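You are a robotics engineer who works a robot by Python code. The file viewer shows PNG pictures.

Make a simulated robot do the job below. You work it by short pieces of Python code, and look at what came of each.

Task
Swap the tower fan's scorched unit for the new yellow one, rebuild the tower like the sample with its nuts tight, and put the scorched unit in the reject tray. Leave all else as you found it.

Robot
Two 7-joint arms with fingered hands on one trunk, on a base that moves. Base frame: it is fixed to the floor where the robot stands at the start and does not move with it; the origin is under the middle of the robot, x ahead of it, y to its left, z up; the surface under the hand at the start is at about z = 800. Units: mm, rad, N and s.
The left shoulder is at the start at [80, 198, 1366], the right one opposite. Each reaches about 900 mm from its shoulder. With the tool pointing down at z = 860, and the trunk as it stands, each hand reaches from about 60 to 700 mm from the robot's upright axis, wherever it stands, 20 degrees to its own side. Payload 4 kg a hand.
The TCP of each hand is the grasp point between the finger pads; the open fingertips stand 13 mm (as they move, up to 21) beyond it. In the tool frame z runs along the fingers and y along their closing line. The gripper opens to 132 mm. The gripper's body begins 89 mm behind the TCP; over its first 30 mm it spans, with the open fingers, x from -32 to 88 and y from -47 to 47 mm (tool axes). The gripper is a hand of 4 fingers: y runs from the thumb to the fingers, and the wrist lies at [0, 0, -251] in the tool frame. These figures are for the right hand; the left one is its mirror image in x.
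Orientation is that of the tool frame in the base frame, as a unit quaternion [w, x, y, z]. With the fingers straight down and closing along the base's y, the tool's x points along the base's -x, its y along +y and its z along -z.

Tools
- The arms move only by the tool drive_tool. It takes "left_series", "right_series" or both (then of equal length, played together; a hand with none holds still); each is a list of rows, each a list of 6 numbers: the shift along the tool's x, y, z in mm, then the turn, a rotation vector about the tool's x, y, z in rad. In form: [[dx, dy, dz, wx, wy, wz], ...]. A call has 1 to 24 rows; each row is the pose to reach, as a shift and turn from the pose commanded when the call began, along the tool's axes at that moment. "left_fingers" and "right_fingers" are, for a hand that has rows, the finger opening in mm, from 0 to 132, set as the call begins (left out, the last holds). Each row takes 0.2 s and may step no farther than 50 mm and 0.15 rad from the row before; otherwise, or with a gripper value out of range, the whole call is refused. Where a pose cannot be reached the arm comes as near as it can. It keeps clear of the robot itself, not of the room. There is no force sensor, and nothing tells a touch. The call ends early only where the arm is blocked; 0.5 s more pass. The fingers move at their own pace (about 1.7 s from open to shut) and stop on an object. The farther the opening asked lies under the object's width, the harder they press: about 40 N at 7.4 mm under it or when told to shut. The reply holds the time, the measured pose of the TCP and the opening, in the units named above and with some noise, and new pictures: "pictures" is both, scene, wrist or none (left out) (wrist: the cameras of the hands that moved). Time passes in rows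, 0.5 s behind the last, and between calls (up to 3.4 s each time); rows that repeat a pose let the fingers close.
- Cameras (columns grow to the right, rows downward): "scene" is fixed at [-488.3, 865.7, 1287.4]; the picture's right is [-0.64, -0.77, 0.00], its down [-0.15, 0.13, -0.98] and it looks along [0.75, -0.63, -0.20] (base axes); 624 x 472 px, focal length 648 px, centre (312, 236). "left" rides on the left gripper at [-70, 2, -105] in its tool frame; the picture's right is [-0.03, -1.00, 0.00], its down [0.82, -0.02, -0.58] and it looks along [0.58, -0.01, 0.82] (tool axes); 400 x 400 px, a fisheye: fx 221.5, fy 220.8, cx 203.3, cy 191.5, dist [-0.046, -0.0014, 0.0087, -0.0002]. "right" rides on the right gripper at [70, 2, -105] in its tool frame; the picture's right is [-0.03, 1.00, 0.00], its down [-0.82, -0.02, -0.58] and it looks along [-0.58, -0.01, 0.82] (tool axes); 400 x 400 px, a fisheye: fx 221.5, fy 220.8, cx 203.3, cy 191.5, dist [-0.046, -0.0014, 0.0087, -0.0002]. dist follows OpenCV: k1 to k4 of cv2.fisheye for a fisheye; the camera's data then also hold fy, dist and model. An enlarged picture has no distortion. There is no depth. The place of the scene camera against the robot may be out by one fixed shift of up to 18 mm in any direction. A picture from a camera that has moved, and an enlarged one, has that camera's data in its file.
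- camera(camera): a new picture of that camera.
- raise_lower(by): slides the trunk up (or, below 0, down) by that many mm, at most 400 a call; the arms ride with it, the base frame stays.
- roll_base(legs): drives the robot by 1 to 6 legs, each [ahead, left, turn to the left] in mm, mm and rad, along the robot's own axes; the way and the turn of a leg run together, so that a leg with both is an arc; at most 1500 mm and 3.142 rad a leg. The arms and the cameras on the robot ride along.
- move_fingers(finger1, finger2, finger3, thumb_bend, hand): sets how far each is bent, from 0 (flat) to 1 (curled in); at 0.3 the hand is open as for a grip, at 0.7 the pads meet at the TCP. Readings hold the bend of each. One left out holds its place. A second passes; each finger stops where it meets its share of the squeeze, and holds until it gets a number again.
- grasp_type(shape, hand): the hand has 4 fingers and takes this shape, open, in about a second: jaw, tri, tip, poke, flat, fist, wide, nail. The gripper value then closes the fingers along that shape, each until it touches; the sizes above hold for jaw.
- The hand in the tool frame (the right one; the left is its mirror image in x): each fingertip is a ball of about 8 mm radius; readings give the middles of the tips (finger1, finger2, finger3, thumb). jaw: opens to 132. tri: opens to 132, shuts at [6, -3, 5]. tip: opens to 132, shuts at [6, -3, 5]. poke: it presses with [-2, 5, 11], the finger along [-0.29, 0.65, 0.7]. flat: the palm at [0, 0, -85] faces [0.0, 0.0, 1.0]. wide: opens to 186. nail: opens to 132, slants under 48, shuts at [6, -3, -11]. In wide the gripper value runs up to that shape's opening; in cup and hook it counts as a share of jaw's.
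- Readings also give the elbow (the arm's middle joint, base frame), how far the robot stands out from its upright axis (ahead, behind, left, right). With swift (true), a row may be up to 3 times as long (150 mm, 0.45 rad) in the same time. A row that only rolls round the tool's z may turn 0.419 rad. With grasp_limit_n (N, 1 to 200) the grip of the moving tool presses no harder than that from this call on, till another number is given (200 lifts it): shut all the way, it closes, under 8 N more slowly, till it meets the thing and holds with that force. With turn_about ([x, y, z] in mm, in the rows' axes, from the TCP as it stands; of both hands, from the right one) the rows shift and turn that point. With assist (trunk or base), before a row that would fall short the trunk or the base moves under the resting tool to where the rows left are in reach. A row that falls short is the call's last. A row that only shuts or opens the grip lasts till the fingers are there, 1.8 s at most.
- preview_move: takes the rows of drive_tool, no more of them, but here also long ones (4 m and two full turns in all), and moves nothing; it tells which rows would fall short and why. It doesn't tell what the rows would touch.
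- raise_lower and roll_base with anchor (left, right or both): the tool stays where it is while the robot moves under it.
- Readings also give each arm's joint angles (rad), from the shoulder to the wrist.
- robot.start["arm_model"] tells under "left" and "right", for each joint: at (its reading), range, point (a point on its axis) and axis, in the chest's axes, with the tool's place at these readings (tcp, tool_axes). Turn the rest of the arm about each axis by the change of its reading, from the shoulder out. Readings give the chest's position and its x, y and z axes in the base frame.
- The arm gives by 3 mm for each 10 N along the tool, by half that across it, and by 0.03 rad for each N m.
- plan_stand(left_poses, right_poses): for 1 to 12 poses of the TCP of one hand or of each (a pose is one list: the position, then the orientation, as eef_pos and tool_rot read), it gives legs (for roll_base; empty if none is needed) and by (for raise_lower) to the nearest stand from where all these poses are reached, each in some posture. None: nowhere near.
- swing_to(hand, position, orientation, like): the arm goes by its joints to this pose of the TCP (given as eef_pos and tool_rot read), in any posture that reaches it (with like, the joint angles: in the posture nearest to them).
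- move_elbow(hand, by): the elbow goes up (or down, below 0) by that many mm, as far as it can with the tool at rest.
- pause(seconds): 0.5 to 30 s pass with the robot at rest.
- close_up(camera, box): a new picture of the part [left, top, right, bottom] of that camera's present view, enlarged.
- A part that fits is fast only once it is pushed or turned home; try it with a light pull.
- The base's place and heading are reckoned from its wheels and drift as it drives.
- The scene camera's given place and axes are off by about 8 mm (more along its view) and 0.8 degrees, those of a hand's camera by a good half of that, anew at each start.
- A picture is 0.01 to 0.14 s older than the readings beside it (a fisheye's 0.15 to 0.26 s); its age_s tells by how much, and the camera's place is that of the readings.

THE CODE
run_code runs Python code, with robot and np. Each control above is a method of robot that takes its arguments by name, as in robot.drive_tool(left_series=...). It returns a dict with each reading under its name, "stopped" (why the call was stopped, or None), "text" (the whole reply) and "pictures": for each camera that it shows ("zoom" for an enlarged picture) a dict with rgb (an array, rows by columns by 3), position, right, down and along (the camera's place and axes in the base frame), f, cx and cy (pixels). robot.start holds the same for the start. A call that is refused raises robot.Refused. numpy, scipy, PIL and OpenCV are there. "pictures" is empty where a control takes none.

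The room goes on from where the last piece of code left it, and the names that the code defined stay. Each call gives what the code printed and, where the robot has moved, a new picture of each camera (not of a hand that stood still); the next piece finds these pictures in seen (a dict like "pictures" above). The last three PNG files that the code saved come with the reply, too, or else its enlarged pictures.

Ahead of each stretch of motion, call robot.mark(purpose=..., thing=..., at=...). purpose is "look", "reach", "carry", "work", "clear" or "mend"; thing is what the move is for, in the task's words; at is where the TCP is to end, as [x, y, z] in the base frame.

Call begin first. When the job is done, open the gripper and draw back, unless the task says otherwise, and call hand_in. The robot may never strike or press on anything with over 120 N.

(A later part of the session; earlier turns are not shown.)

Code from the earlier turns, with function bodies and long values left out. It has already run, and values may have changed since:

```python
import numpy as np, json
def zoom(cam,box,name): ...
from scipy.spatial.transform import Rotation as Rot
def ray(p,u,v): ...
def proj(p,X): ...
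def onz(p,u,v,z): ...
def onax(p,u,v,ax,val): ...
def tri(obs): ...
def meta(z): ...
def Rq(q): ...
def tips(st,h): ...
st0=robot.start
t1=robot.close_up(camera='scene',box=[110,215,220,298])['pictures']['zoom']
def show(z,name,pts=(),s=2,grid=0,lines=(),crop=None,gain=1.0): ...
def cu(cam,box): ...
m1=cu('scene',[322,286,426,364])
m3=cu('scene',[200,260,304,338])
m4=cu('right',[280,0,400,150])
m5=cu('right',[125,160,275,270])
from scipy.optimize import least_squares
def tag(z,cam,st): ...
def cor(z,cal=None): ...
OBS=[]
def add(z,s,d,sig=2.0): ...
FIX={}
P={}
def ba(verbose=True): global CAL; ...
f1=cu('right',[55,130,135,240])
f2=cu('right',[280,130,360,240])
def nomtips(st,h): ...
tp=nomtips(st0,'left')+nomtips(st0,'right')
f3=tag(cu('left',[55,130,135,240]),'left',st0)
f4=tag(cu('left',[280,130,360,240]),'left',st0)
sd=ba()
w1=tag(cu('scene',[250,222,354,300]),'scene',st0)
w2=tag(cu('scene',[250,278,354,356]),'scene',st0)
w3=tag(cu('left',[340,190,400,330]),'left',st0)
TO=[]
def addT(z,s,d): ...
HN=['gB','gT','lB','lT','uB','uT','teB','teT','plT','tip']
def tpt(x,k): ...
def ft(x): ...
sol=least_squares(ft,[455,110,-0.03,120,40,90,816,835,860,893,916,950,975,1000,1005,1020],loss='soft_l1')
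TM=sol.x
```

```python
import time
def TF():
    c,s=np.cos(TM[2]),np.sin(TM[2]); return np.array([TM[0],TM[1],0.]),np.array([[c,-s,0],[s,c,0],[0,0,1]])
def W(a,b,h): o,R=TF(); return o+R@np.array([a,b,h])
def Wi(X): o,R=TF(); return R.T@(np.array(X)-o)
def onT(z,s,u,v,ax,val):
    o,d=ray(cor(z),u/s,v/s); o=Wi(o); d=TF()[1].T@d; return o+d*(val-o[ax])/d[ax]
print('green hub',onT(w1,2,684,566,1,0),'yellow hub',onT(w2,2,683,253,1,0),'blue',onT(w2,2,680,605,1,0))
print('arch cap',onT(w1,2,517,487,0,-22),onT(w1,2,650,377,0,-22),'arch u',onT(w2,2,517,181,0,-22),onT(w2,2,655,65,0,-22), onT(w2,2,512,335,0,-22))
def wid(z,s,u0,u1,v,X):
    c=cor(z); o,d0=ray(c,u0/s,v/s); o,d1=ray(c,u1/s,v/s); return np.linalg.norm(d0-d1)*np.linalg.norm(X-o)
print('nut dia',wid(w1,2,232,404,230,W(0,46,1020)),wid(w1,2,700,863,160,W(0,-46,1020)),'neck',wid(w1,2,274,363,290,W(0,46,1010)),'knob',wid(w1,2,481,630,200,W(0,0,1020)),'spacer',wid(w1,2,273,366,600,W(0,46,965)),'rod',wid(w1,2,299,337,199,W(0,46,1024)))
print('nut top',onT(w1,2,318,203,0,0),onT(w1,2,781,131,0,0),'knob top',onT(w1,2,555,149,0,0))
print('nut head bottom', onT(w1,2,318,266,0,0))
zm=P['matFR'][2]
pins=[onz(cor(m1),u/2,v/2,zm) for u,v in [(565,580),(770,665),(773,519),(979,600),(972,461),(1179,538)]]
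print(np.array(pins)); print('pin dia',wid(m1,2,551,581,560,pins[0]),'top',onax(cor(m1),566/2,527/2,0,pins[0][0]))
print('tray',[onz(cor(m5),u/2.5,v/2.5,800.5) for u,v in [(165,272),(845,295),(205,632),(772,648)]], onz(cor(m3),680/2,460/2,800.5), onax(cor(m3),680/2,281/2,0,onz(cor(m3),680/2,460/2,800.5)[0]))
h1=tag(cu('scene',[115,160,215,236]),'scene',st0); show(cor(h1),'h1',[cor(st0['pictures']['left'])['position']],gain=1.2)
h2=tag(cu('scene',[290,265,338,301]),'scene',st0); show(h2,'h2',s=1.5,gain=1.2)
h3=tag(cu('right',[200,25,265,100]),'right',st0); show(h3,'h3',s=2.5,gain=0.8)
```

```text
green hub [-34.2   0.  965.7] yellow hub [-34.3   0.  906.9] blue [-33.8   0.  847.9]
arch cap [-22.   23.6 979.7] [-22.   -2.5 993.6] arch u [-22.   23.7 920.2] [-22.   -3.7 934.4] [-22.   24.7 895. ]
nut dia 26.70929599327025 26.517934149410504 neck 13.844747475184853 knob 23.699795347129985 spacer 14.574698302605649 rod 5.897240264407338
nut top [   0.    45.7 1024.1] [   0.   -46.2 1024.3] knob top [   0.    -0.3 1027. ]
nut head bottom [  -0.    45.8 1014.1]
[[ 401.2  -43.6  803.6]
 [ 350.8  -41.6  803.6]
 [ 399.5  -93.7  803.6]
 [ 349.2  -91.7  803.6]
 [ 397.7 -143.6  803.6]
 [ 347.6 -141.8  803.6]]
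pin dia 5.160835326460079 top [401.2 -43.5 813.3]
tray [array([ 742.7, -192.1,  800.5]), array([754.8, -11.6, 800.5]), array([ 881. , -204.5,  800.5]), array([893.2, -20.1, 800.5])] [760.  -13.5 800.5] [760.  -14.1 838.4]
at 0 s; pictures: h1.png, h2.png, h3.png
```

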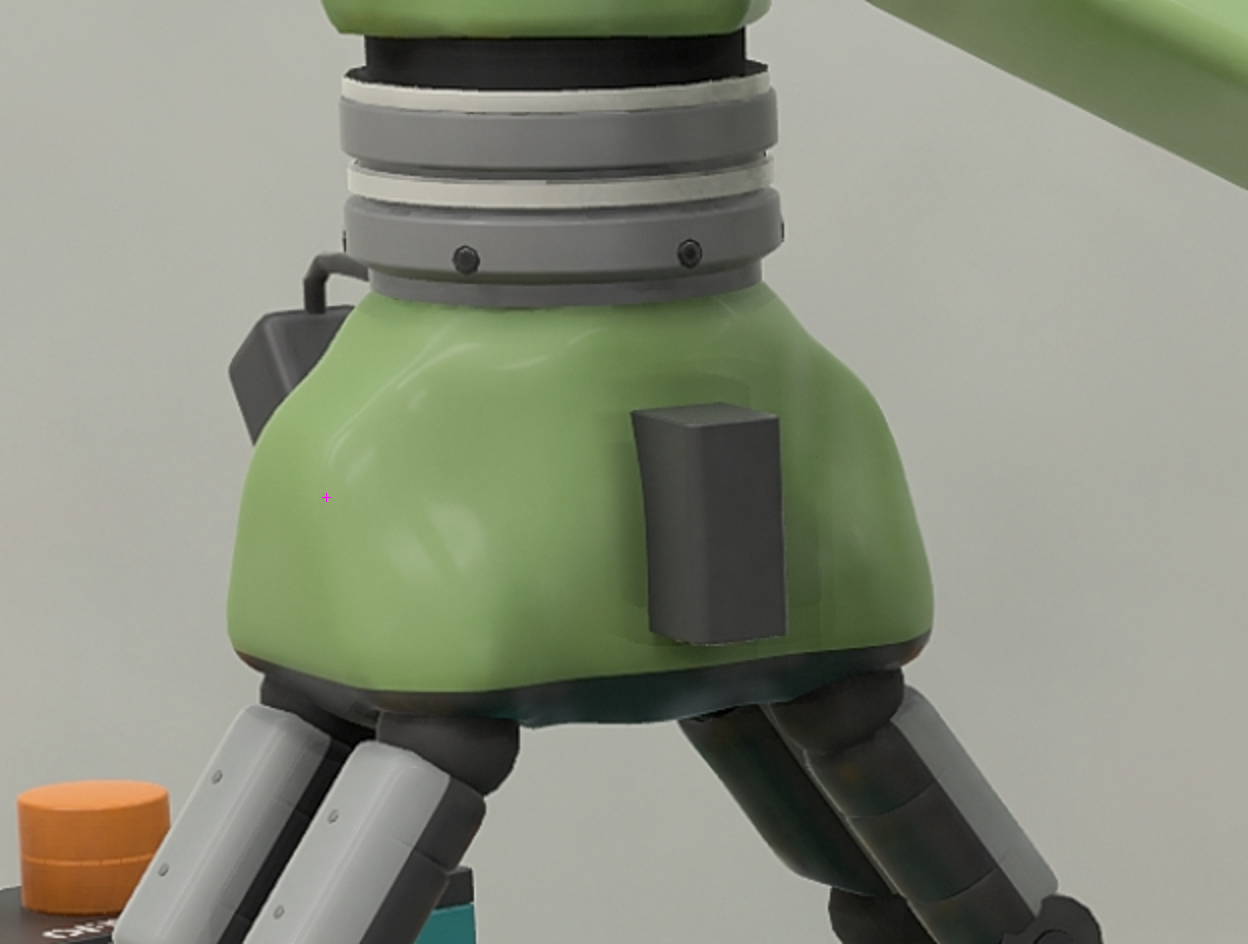

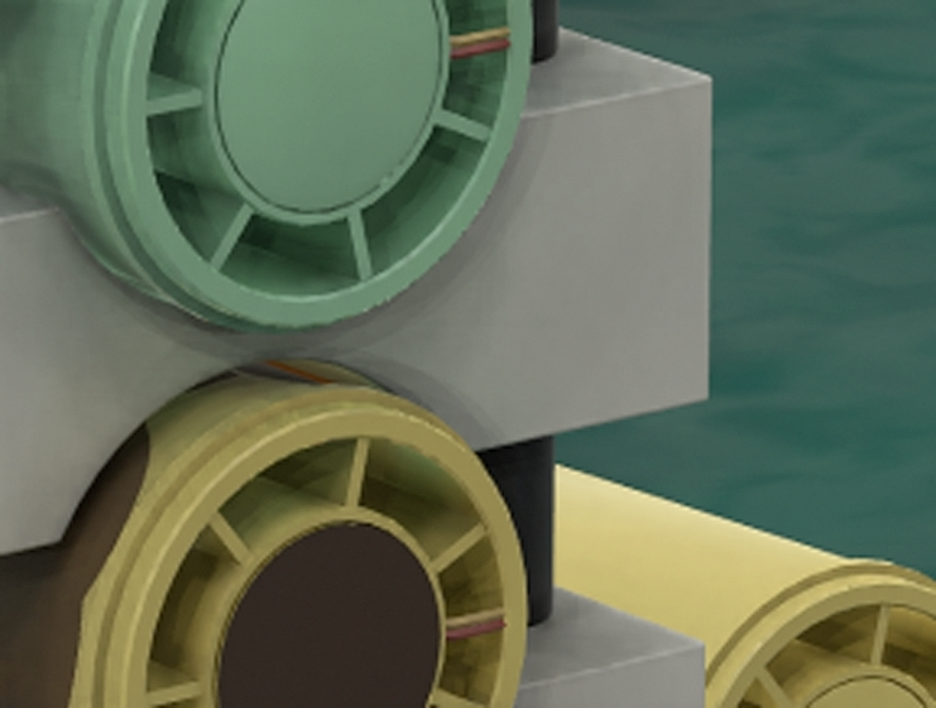

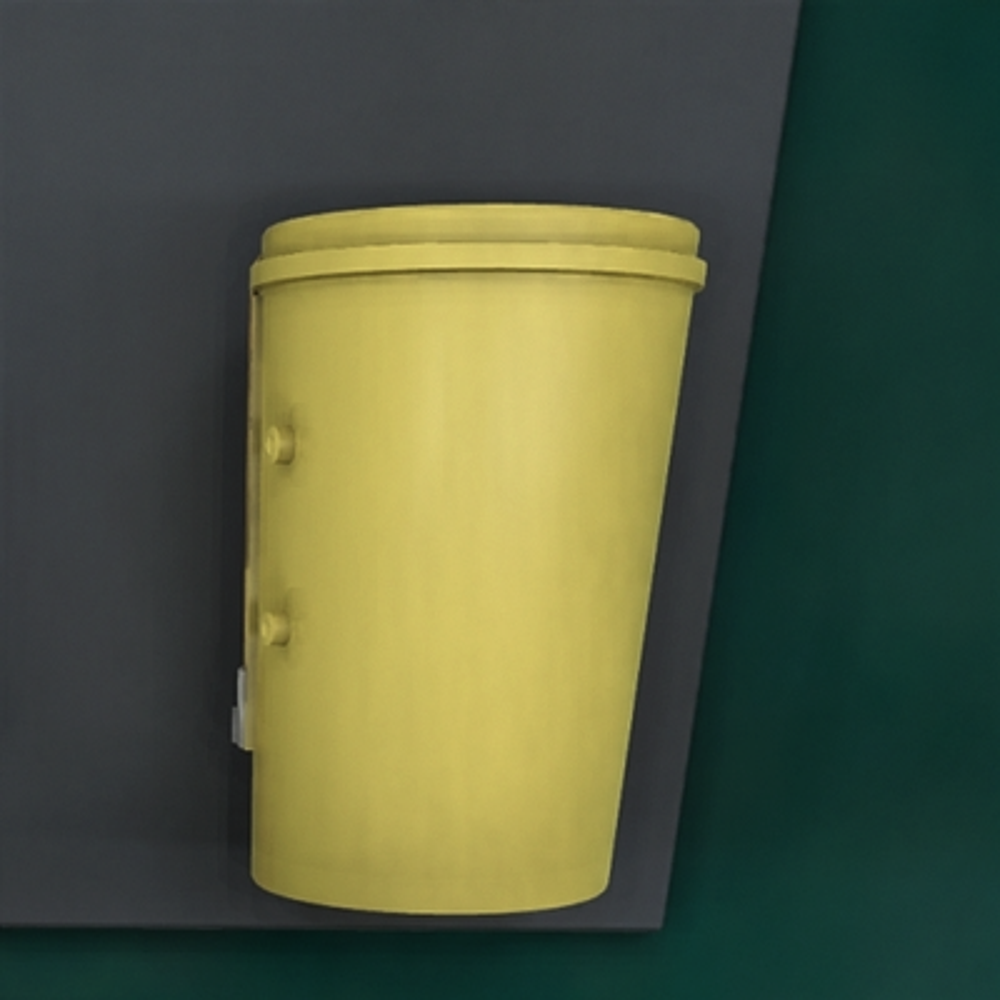

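```python
c=cor(t1); pl=np.array(st0['left_eef_pos'])
for uv in [(325,349),(259,569),(1015,247),(1082,431)]:
    X=onax(c,uv[0]/2+.25,uv[1]/2+.25,0,511.5); print(X-pl)
# new unit: front face by scene, silhouette by right camera
def circ(c0,ax,r,n=72):
    ax=ax/np.linalg.norm(ax); e1=np.cross([0,0,1],ax); e1/=np.linalg.norm(e1); e2=np.cross(ax,e1)
    t=np.linspace(0,2*np.pi,n+1); return c0+r*(np.outer(np.cos(t),e1)+np.outer(np.sin(t),e2))
def raycirc(z,s,u,v,c0,ax,r):
    o,d=ray(cor(z),u/s,v/s); t=((c0-o)@ax)/(d@ax); return np.linalg.norm(o+t*d-c0)-r
def rayline(z,s,u,v,c0,ax,r):
    o,d=ray(cor(z),u/s,v/s); n=np.cross(d,ax); return abs((c0-o)@n)/np.linalg.norm(n)-r
def fu(x):
    c0=x[:3]; ax=np.array([np.cos(x[3]),np.sin(x[3]),0]); r,L=x[4],x[5]
    res=[rayline(h3,2.5,u,v,c0,ax,r) for u,v in [(252,870),(253,790),(610,870),(650,570),(690,310)]]
    res+=[rayline(m1,2,u,v,c0,ax,r) for u,v in [(0,51),(100,87)]]
    res+=[raycirc(h3,2.5,u,v,c0,ax,r)*0.3 for u,v in [(480,205),(350,211),(610,211)]]
    res+=[raycirc(h3,2.5,u,v,c0+L*ax,ax,r)*0.3 for u,v in [(440,914),(330,908),(540,908)]]
    res+=list((proj(cor(m1),c0)*2-(142,239))/6)
    return np.array(res)
s=least_squares(fu,[522,-60,830,-0.03,25,70]); UN=s.x; print(UN[:3],np.degrees(UN[3]),UN[4:],fu(UN))
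ax=np.array([np.cos(UN[3]),np.sin(UN[3]),0])
show(cor(h3),'h3',s=2.5,lines=[circ(UN[:3],ax,UN[4]),circ(UN[:3]+ax*UN[5],ax,UN[4])],gain=0.8)
axT=TF()[1][:,0]
show(cor(w2),'w2',lines=[circ(W(-34.2,0,906.9),axT,UN[4])])
show(cor(m4),'m4',s=2.5,lines=[circ(W(-34.2+UN[5],0,906.9),axT,UN[4]),circ(W(-34.2+UN[5],0,847.9),axT,UN[4])])
```

```text
[-28.   59.2  48.8]
[-28.   71.4  16.9]
[-28.  -58.4  48.7]
[-28.  -69.6  17. ]
[522.  -56.2 831. ] -2.8417981129381285 [24.2 72.7] [ 0.4  0.7  0.2 -0.2  0.  -0.6 -0.4 -2.1  1.4  0.5 -0.   0.6 -0.7  1.7  0.9]
at 0 s; pictures: h3.png, w2.png, m4.png
```

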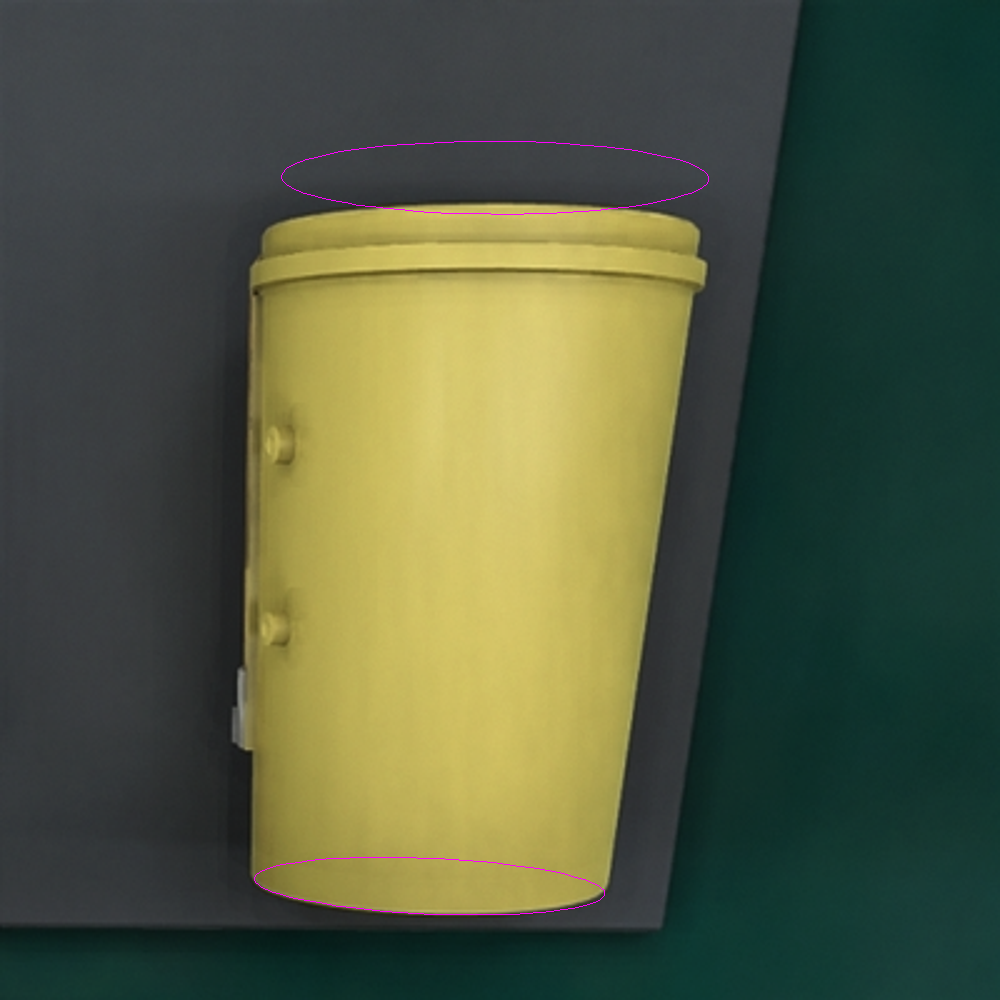

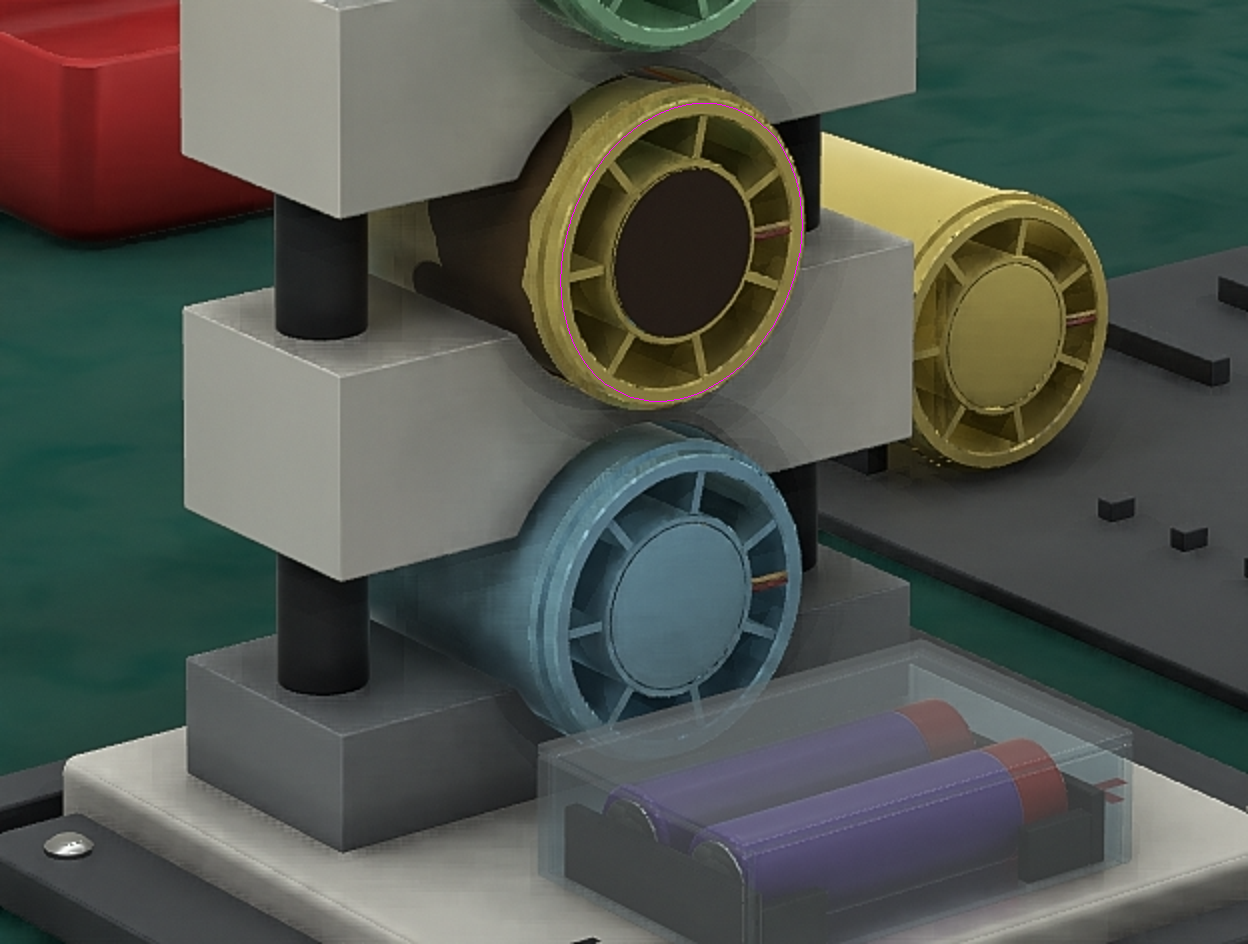

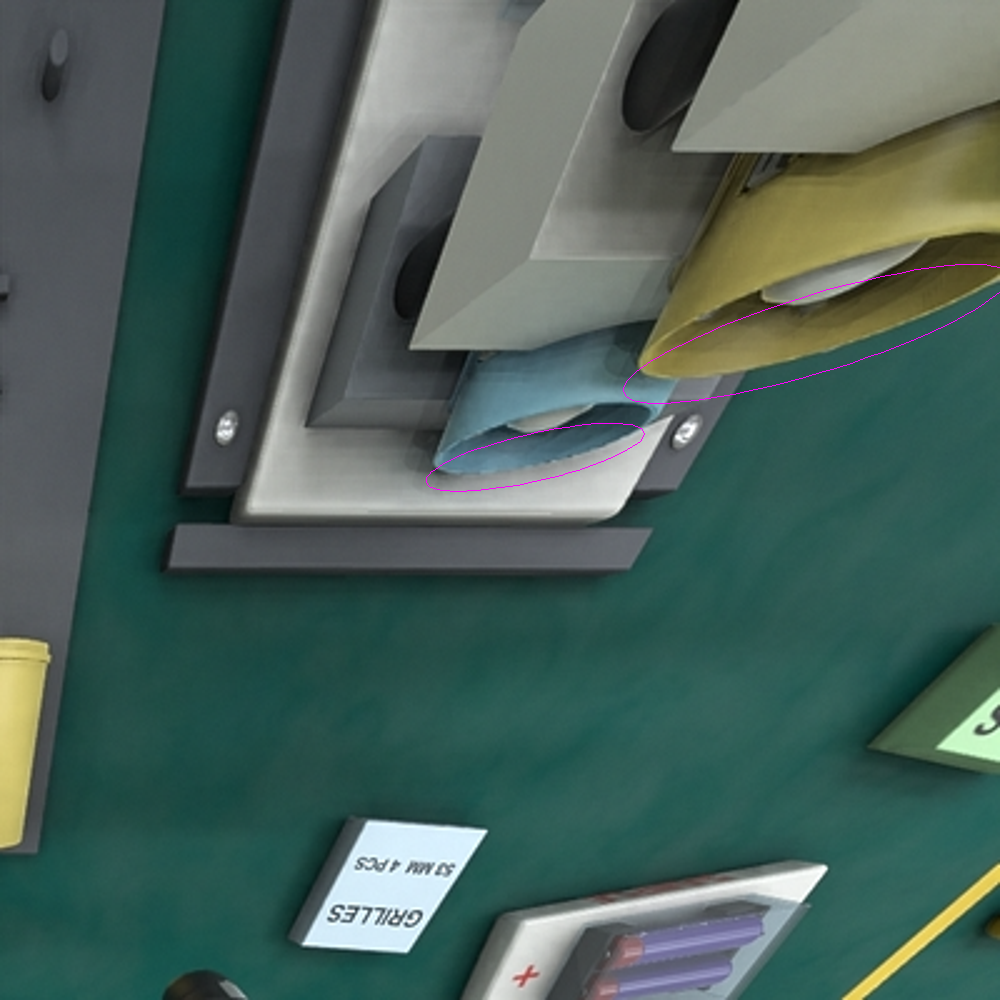

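```python
NR=W(0,-46.1,1019.); NL=W(0,46.1,1019.); print(NR,NL)
robot.mark(purpose='reach',thing='right nut',at=[float(v) for v in NR])
r=robot.grasp_type(shape='tri',hand='right'); print(r['text'])
ST=r
p=robot.camera(camera='right')['pictures']['right']; show(p,'a',s=2)
show(cu('scene',[265,170,369,248]),'b',s=1.5)
```

```text
[ 448.9   64.5 1019. ] [ 451.9  156.7 1019. ]
clock: 0.9
left_eef_pos: [539.3, 343.3, 986.3]
left_tool_rot: [0.0, 0.0, 1.0, -0.001]
left_grip_width: 131.7
left_shape: jaw
left_bend: [0.3, 0.3, 0.3, 0.3]
left_fingertips: [[-17.9, 74.1, 4.6], [17.9, 73.6, 5.3], [18.8, -73.3, 4.9], [-18.4, -74.3, 4.6]]
left_joint angles: [0.305, 0.028, 1.243, 0.604, 0.904, -2.391, 2.169]
left_elbow: [250.1, 252.1, 1185.9]
right_eef_pos: [627.7, -94.4, 986.6]
right_tool_rot: [-0.001, -0.001, 1.0, 0.0]
right_grip_width: 131.9
right_shape: tri
right_bend: [0.3, 0.3, 0.3, 0.3]
right_fingertips: [[17.8, 73.3, 5.1], [-17.8, 74.3, 5.1], [-18.1, -73.7, 4.7], [17.7, -73.9, 5.6]]
right_joint angles: [-0.187, 0.712, 0.136, 1.122, 2.087, 2.588, 0.703]
right_elbow: [337.0, -147.0, 1154.3]
trunk travel left (down, up): [-775.0, 65.0]
robot x, y, heading: [0.1, 0.9, -0.0]
stands out: [690.0, 275.0, 425.0, 276.0]
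chest position: [4.5, 0.6, 1366.1]
chest axes: [[1.0, 0.0, -0.003], [0.0, 1.0, -0.0007], [0.003, 0.0007, 1.0]]
at 1 s; pictures: scene, a.png, b.png
```

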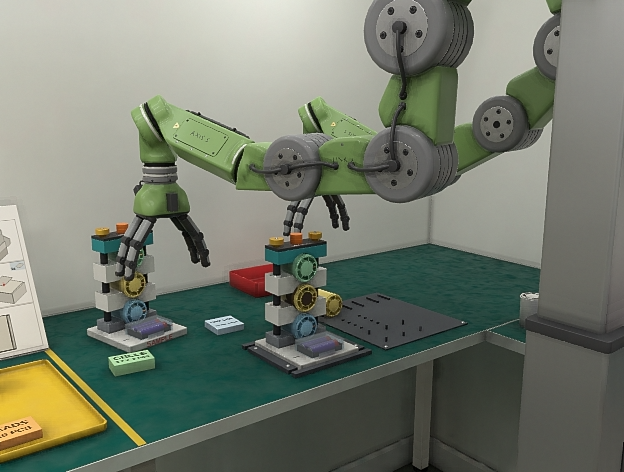

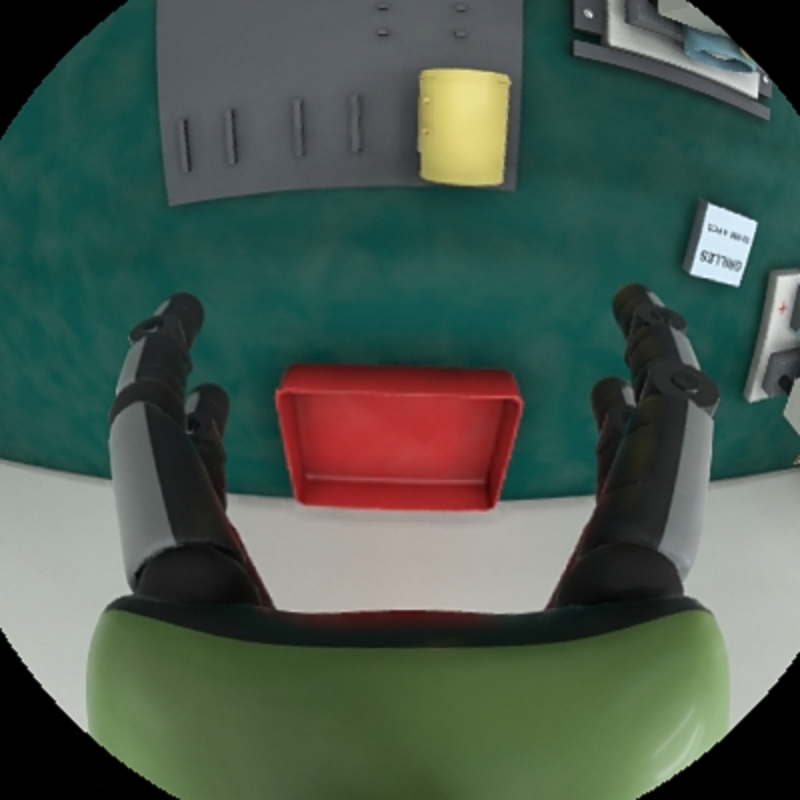

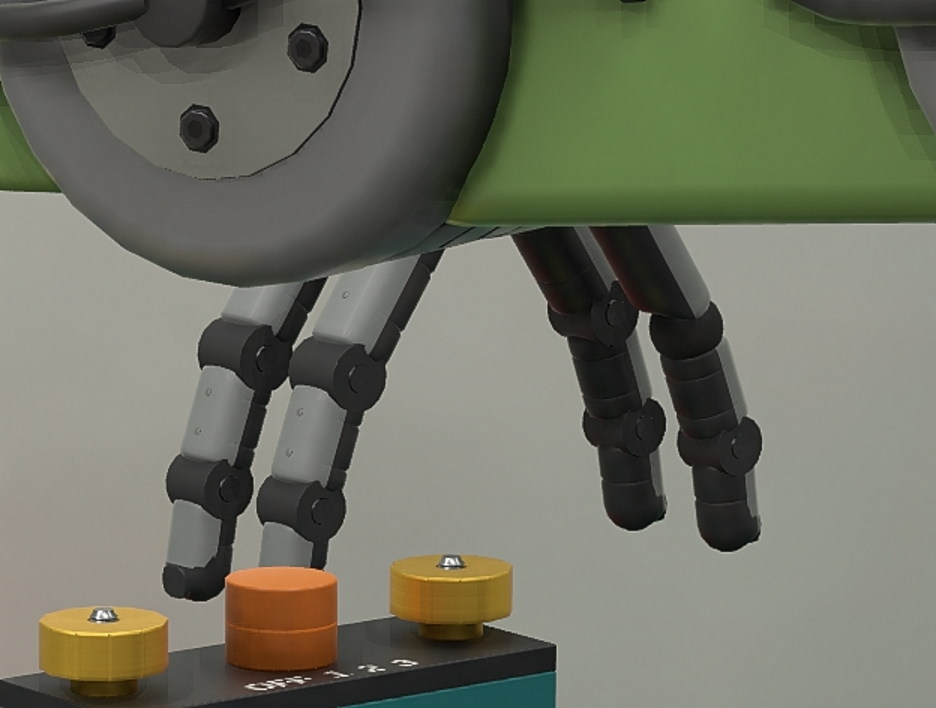

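```python
from scipy.spatial.transform import Slerp
from scipy.interpolate import PchipInterpolator
DOWN=np.diag([-1.,1,-1])
def Rz(a): return Rot.from_rotvec([0,0,a]).as_matrix()
def Ry(a): return Rot.from_rotvec([0,a,0]).as_matrix()
def Rx(a): return Rot.from_rotvec([a,0,0]).as_matrix()
CMD={'right':(np.array([627.65,-93.8,986.5]),DOWN.copy()),'left':(np.array([539.4,343.4,986.25]),DOWN.copy())}
LOG=[]
def rows_of(h,poses):
    p0,R0=CMD[h]; rows=[]; prev=np.zeros(3)
    for p,R in poses:
        w=Rot.from_matrix(R0.T@R).as_rotvec(); a=np.linalg.norm(w)
        if a>1e-9:
            w=min([w+k*2*np.pi*w/a for k in (-2,-1,0,1,2)],key=lambda v:np.linalg.norm(v-prev))
        prev=w; rows.append([float(v) for v in np.r_[R0.T@(p-p0),w]])
    return rows
def path(h,wps,v=40,w=0.135,rad=30,n=None,ease=0.25,start=None):
    """flowing path through way points (p,R); corners rounded; eased at both ends"""
    pts=[start or CMD[h]]+[(np.array(p,float),R) for p,R in wps]
    dense=[]
    L=[max(np.linalg.norm(b[0]-a[0])/v,Rot.from_matrix(a[1].T@b[1]).magnitude()/w,1e-3) for a,b in zip(pts,pts[1:])]
    T=np.r_[0,np.cumsum(L)]; sl=Slerp(T,Rot.from_matrix([R for _,R in pts])); PP=np.array([p for p,_ in pts])
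    lin=lambda t:np.array([np.interp(t,T,PP[:,k]) for k in range(3)])
    rads=rad if isinstance(rad,(list,tuple)) else [rad]*len(pts)
    def pos(t):
        for i in range(1,len(pts)-1):
            la=np.linalg.norm(PP[i]-PP[i-1]); lb=np.linalg.norm(PP[i+1]-PP[i])
            if la<1e-6 or lb<1e-6: continue
            ta=L[i-1]*min(rads[i-1]/la,0.5); tb=L[i]*min(rads[i-1]/lb,0.5)
            if T[i]-ta<t<T[i]+tb:
                s=(t-T[i]+ta)/(ta+tb); return (1-s)**2*lin(T[i]-ta)+2*s*(1-s)*PP[i]+s*s*lin(T[i]+tb)
        return lin(t)
    for N in range(n or max(2,int(T[-1])),200):
        u=np.linspace(0,1,400); sp=np.minimum(1,np.minimum(u,1-u)/max(ease,1e-6)*0.7+0.3); cs=np.cumsum(sp); cs=(cs-cs[0])/(cs[-1]-cs[0])
        ts=np.interp(np.arange(1,N+1)/N,u,cs)*T[-1]; ts=np.minimum(ts,T[-1])
        out=[(pos(t),sl(t).as_matrix()) for t in ts]; al=[pts[0]]+out
        if all(np.linalg.norm(b[0]-a[0])<=min(v*1.15,49) and Rot.from_matrix(a[1].T@b[1]).magnitude()<=w*1.06 for a,b in zip(al,al[1:])): return out
def report(r,hs):
    for h in hs:
        p,R=CMD[h]; e=np.array(r[h+'_eef_pos'])-p; er=Rot.from_matrix(Rq(r[h+'_tool_rot'])@R.T).as_rotvec()
        print(h,'cmd',p,'err',e,'rot err',er.round(3).tolist(),'grip',r[h+'_grip_width'],'j',r[h+'_joint angles'])
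    if r['stopped']: print('STOPPED',r['stopped'])
def drive(right=None,left=None,rf=None,lf=None,quiet=False,**kw):
    global ST
    n=max(len(right or []),len(left or [])); ser={}
    for h,ps in (('right',right),('left',left)):
        if ps: ser[h]=list(ps)+[ps[-1]]*(n-len(ps))
    for i in range(0,n,24):
        a=dict(kw)
        for h,ps in ser.items(): a[h+'_series']=rows_of(h,ps[i:i+24])
        if i==0:
            if rf is not None: a['right_fingers']=rf
            if lf is not None: a['left_fingers']=lf
        r=robot.drive_tool(**a); ST=r
        for h,ps in ser.items(): CMD[h]=ps[i:i+24][-1]
        LOG.append((dict(CMD),{k:v for k,v in r.items() if k!='pictures'}))
        last=r['text'].strip().split('\n')
        extra=[l for l in last if ':' not in l or not any(l.startswith(k) for k in r.keys())]
        if r['stopped'] or 'short' in r['text']: print('!!',r['text']); break
    if not quiet: report(r,list(ser))
    return r
def preview(right=None,left=None):
    a={}
    for h,ps in (('right',right),('left',left)):
        if ps: a[h+'_series']=rows_of(h,ps)
    print(robot.preview_move(**a)['text'])
def mark(purpose,thing,at): robot.mark(purpose=purpose,thing=thing,at=[round(float(v),1) for v in at])
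def shot(cam,box=None):
    z=cu(cam,box) if box else robot.camera(camera=cam)['pictures'][cam]
    return tag(z,cam,ST)
YT=TM[2]
Rn=Rz(YT-np.pi/2)@DOWN
ps=path('right',[([590,-70,1066],Rz(-0.4)@DOWN),([NR[0],NR[1],1066],Rn)],rad=50)
print(len(ps)); preview(right=ps)
```

```text
14
every row is in reach
right fingertips at the last pose, as now bent (base frame): [[523.0, 79.0, 1062.0], [522.0, 43.0, 1062.0], [374.0, 48.0, 1062.0], [375.0, 84.0, 1062.0]]
at 1 s; pictures: scene
```

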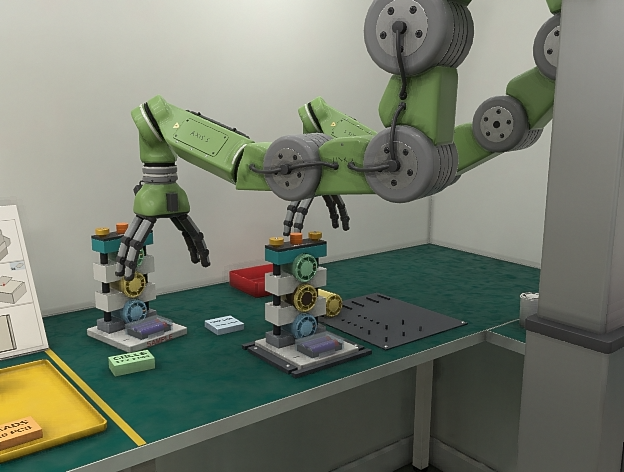

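```python
mark('reach','right nut',[NR[0],NR[1],1066])
r=drive(right=ps,rf=42); print(r['right_fingertips'],r['right_bend'],r['right_elbow'],r['chest position'])
a1=shot('right',[110,30,300,220]); show(cor(a1),'a',s=2.5,pts=[W(0,-46.1,1026.3),W(0,0,1027)],gain=1.2)
a2=shot('scene',[255,180,375,270]); show(cor(a2),'b',pts=tips(ST,'right'),gain=1.2)
```

```text
right cmd [ 448.9   64.5 1066. ] err [-1.  -0.8  0.6] rot err [-0.003, 0.0, 0.002] grip 42.1 j [-0.62, -0.052, 1.457, 0.66, 1.824, 2.882, 2.475]
[[17.9, 28.7, 5.7], [-17.7, 28.4, 5.9], [-18.2, -29.0, 4.7], [17.7, -29.0, 4.9]] [0.57, 0.57, 0.57, 0.57] [212.2, -102.6, 1205.2] [3.0, 0.9, 1365.8]
at 5 s; pictures: scene, right, a.png, b.png
```

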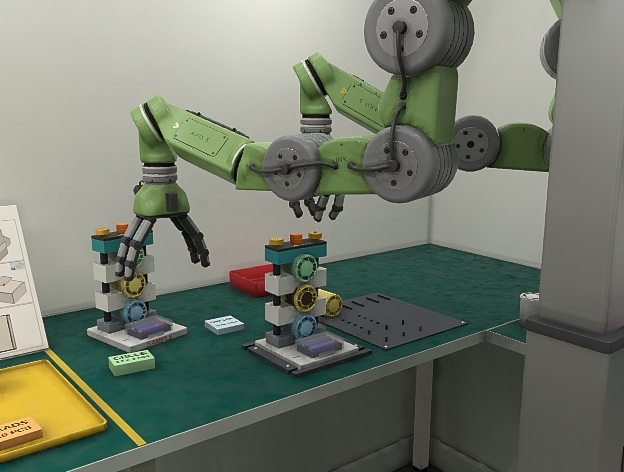

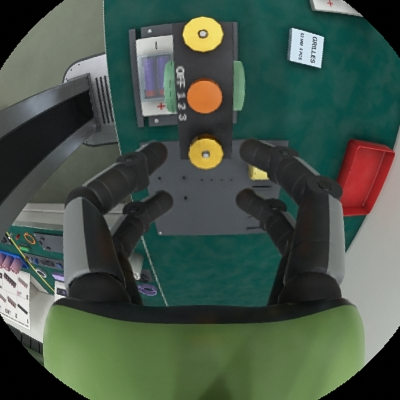

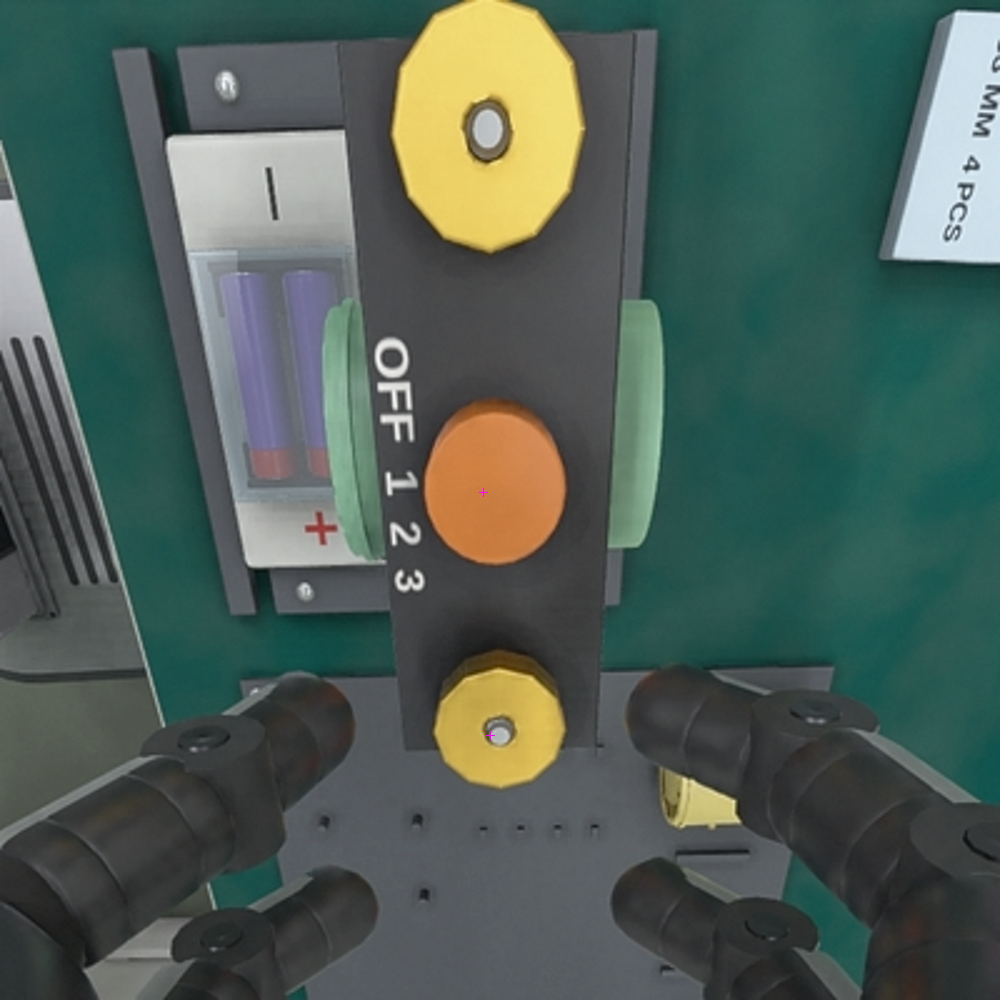

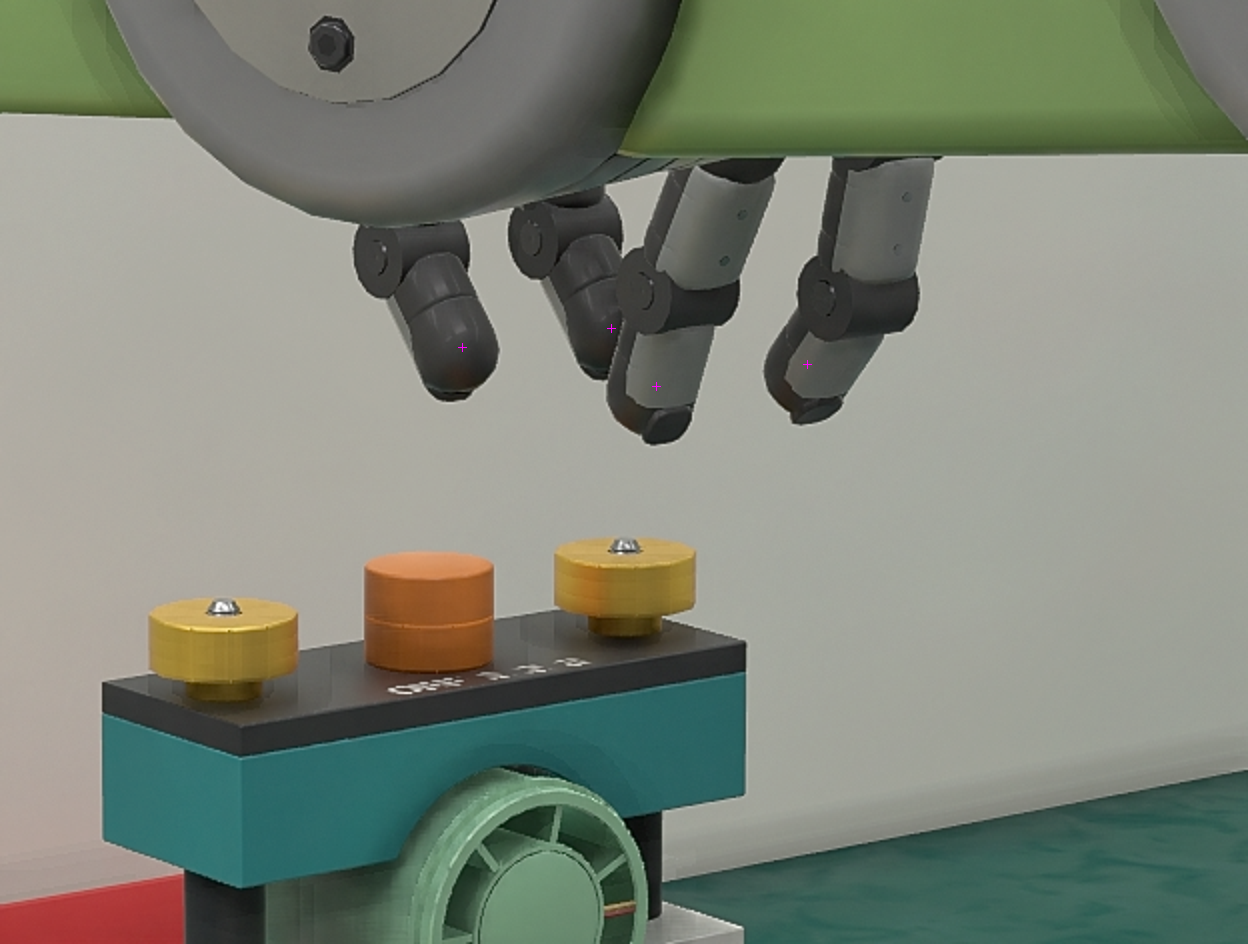

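```python
def mount(z,st,h):
    R=Rq(st[h+'_tool_rot']); return R.T@(z['position']-np.array(st[h+'_eef_pos'])), (R.T@np.array([z['right'],z['down'],z['along']]).T).round(4).tolist()
print(mount(st0['pictures']['right'],st0,'right')); print(mount(shot('right'),ST,'right'))
pr=np.array(ST['right_eef_pos']); Rr=Rq(ST['right_tool_rot'])
def ontool(z,s,u,v,ax,val,p=None,R=None):
    p=pr if p is None else p; R=Rr if R is None else R
    o,d=ray(cor(z),u/s,v/s); o=R.T@(o-p); d=R.T@d; return o+d*(val-o[ax])/d[ax]
print('knuckles scene',ontool(a2,2,374,257,0,28),ontool(a2,2,641,292,0,28),ontool(a2,2,532,236,0,-8),ontool(a2,2,821,297,0,-8))
print('knuckles hand',ontool(a1,2.5,204,738,0,28),ontool(a1,2.5,814,708,0,28),ontool(a1,2.5,224,938,0,-8),ontool(a1,2.5,766,925,0,-8))
a3=shot('right',[130,140,300,225]); show(cor(a3),'a',s=2.5,gain=1.7)
a4=shot('right',[40,120,180,290]); show(cor(a4),'b',s=2.5,gain=1.7)
a5=shot('right',[270,0,400,130]); show(cor(a5),'c',s=2.5)
```

```text
(array([  66.4,    2.9, -103.4]), [[-0.0273, -0.8153, -0.5784], [0.9996, -0.0226, -0.0152], [-0.0008, -0.5785, 0.8156]])
(array([  69.4,    4.1, -103.4]), [[-0.0244, -0.8151, -0.5787], [0.9996, -0.0195, -0.0149], [0.0009, -0.5789, 0.8154]])
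knuckles scene [ 28.   43.  -10.7] [ 28.  -37.4 -14.7] [ -8.   40.8 -11.5] [ -8.  -44.7 -11.1]
knuckles hand [ 28.  -36.2 -13.2] [28.  45.8 -8.3] [ -8.  -41.7 -11.5] [ -8.   44.7 -10.7]
at 5 s; pictures: a.png, b.png, c.png
```

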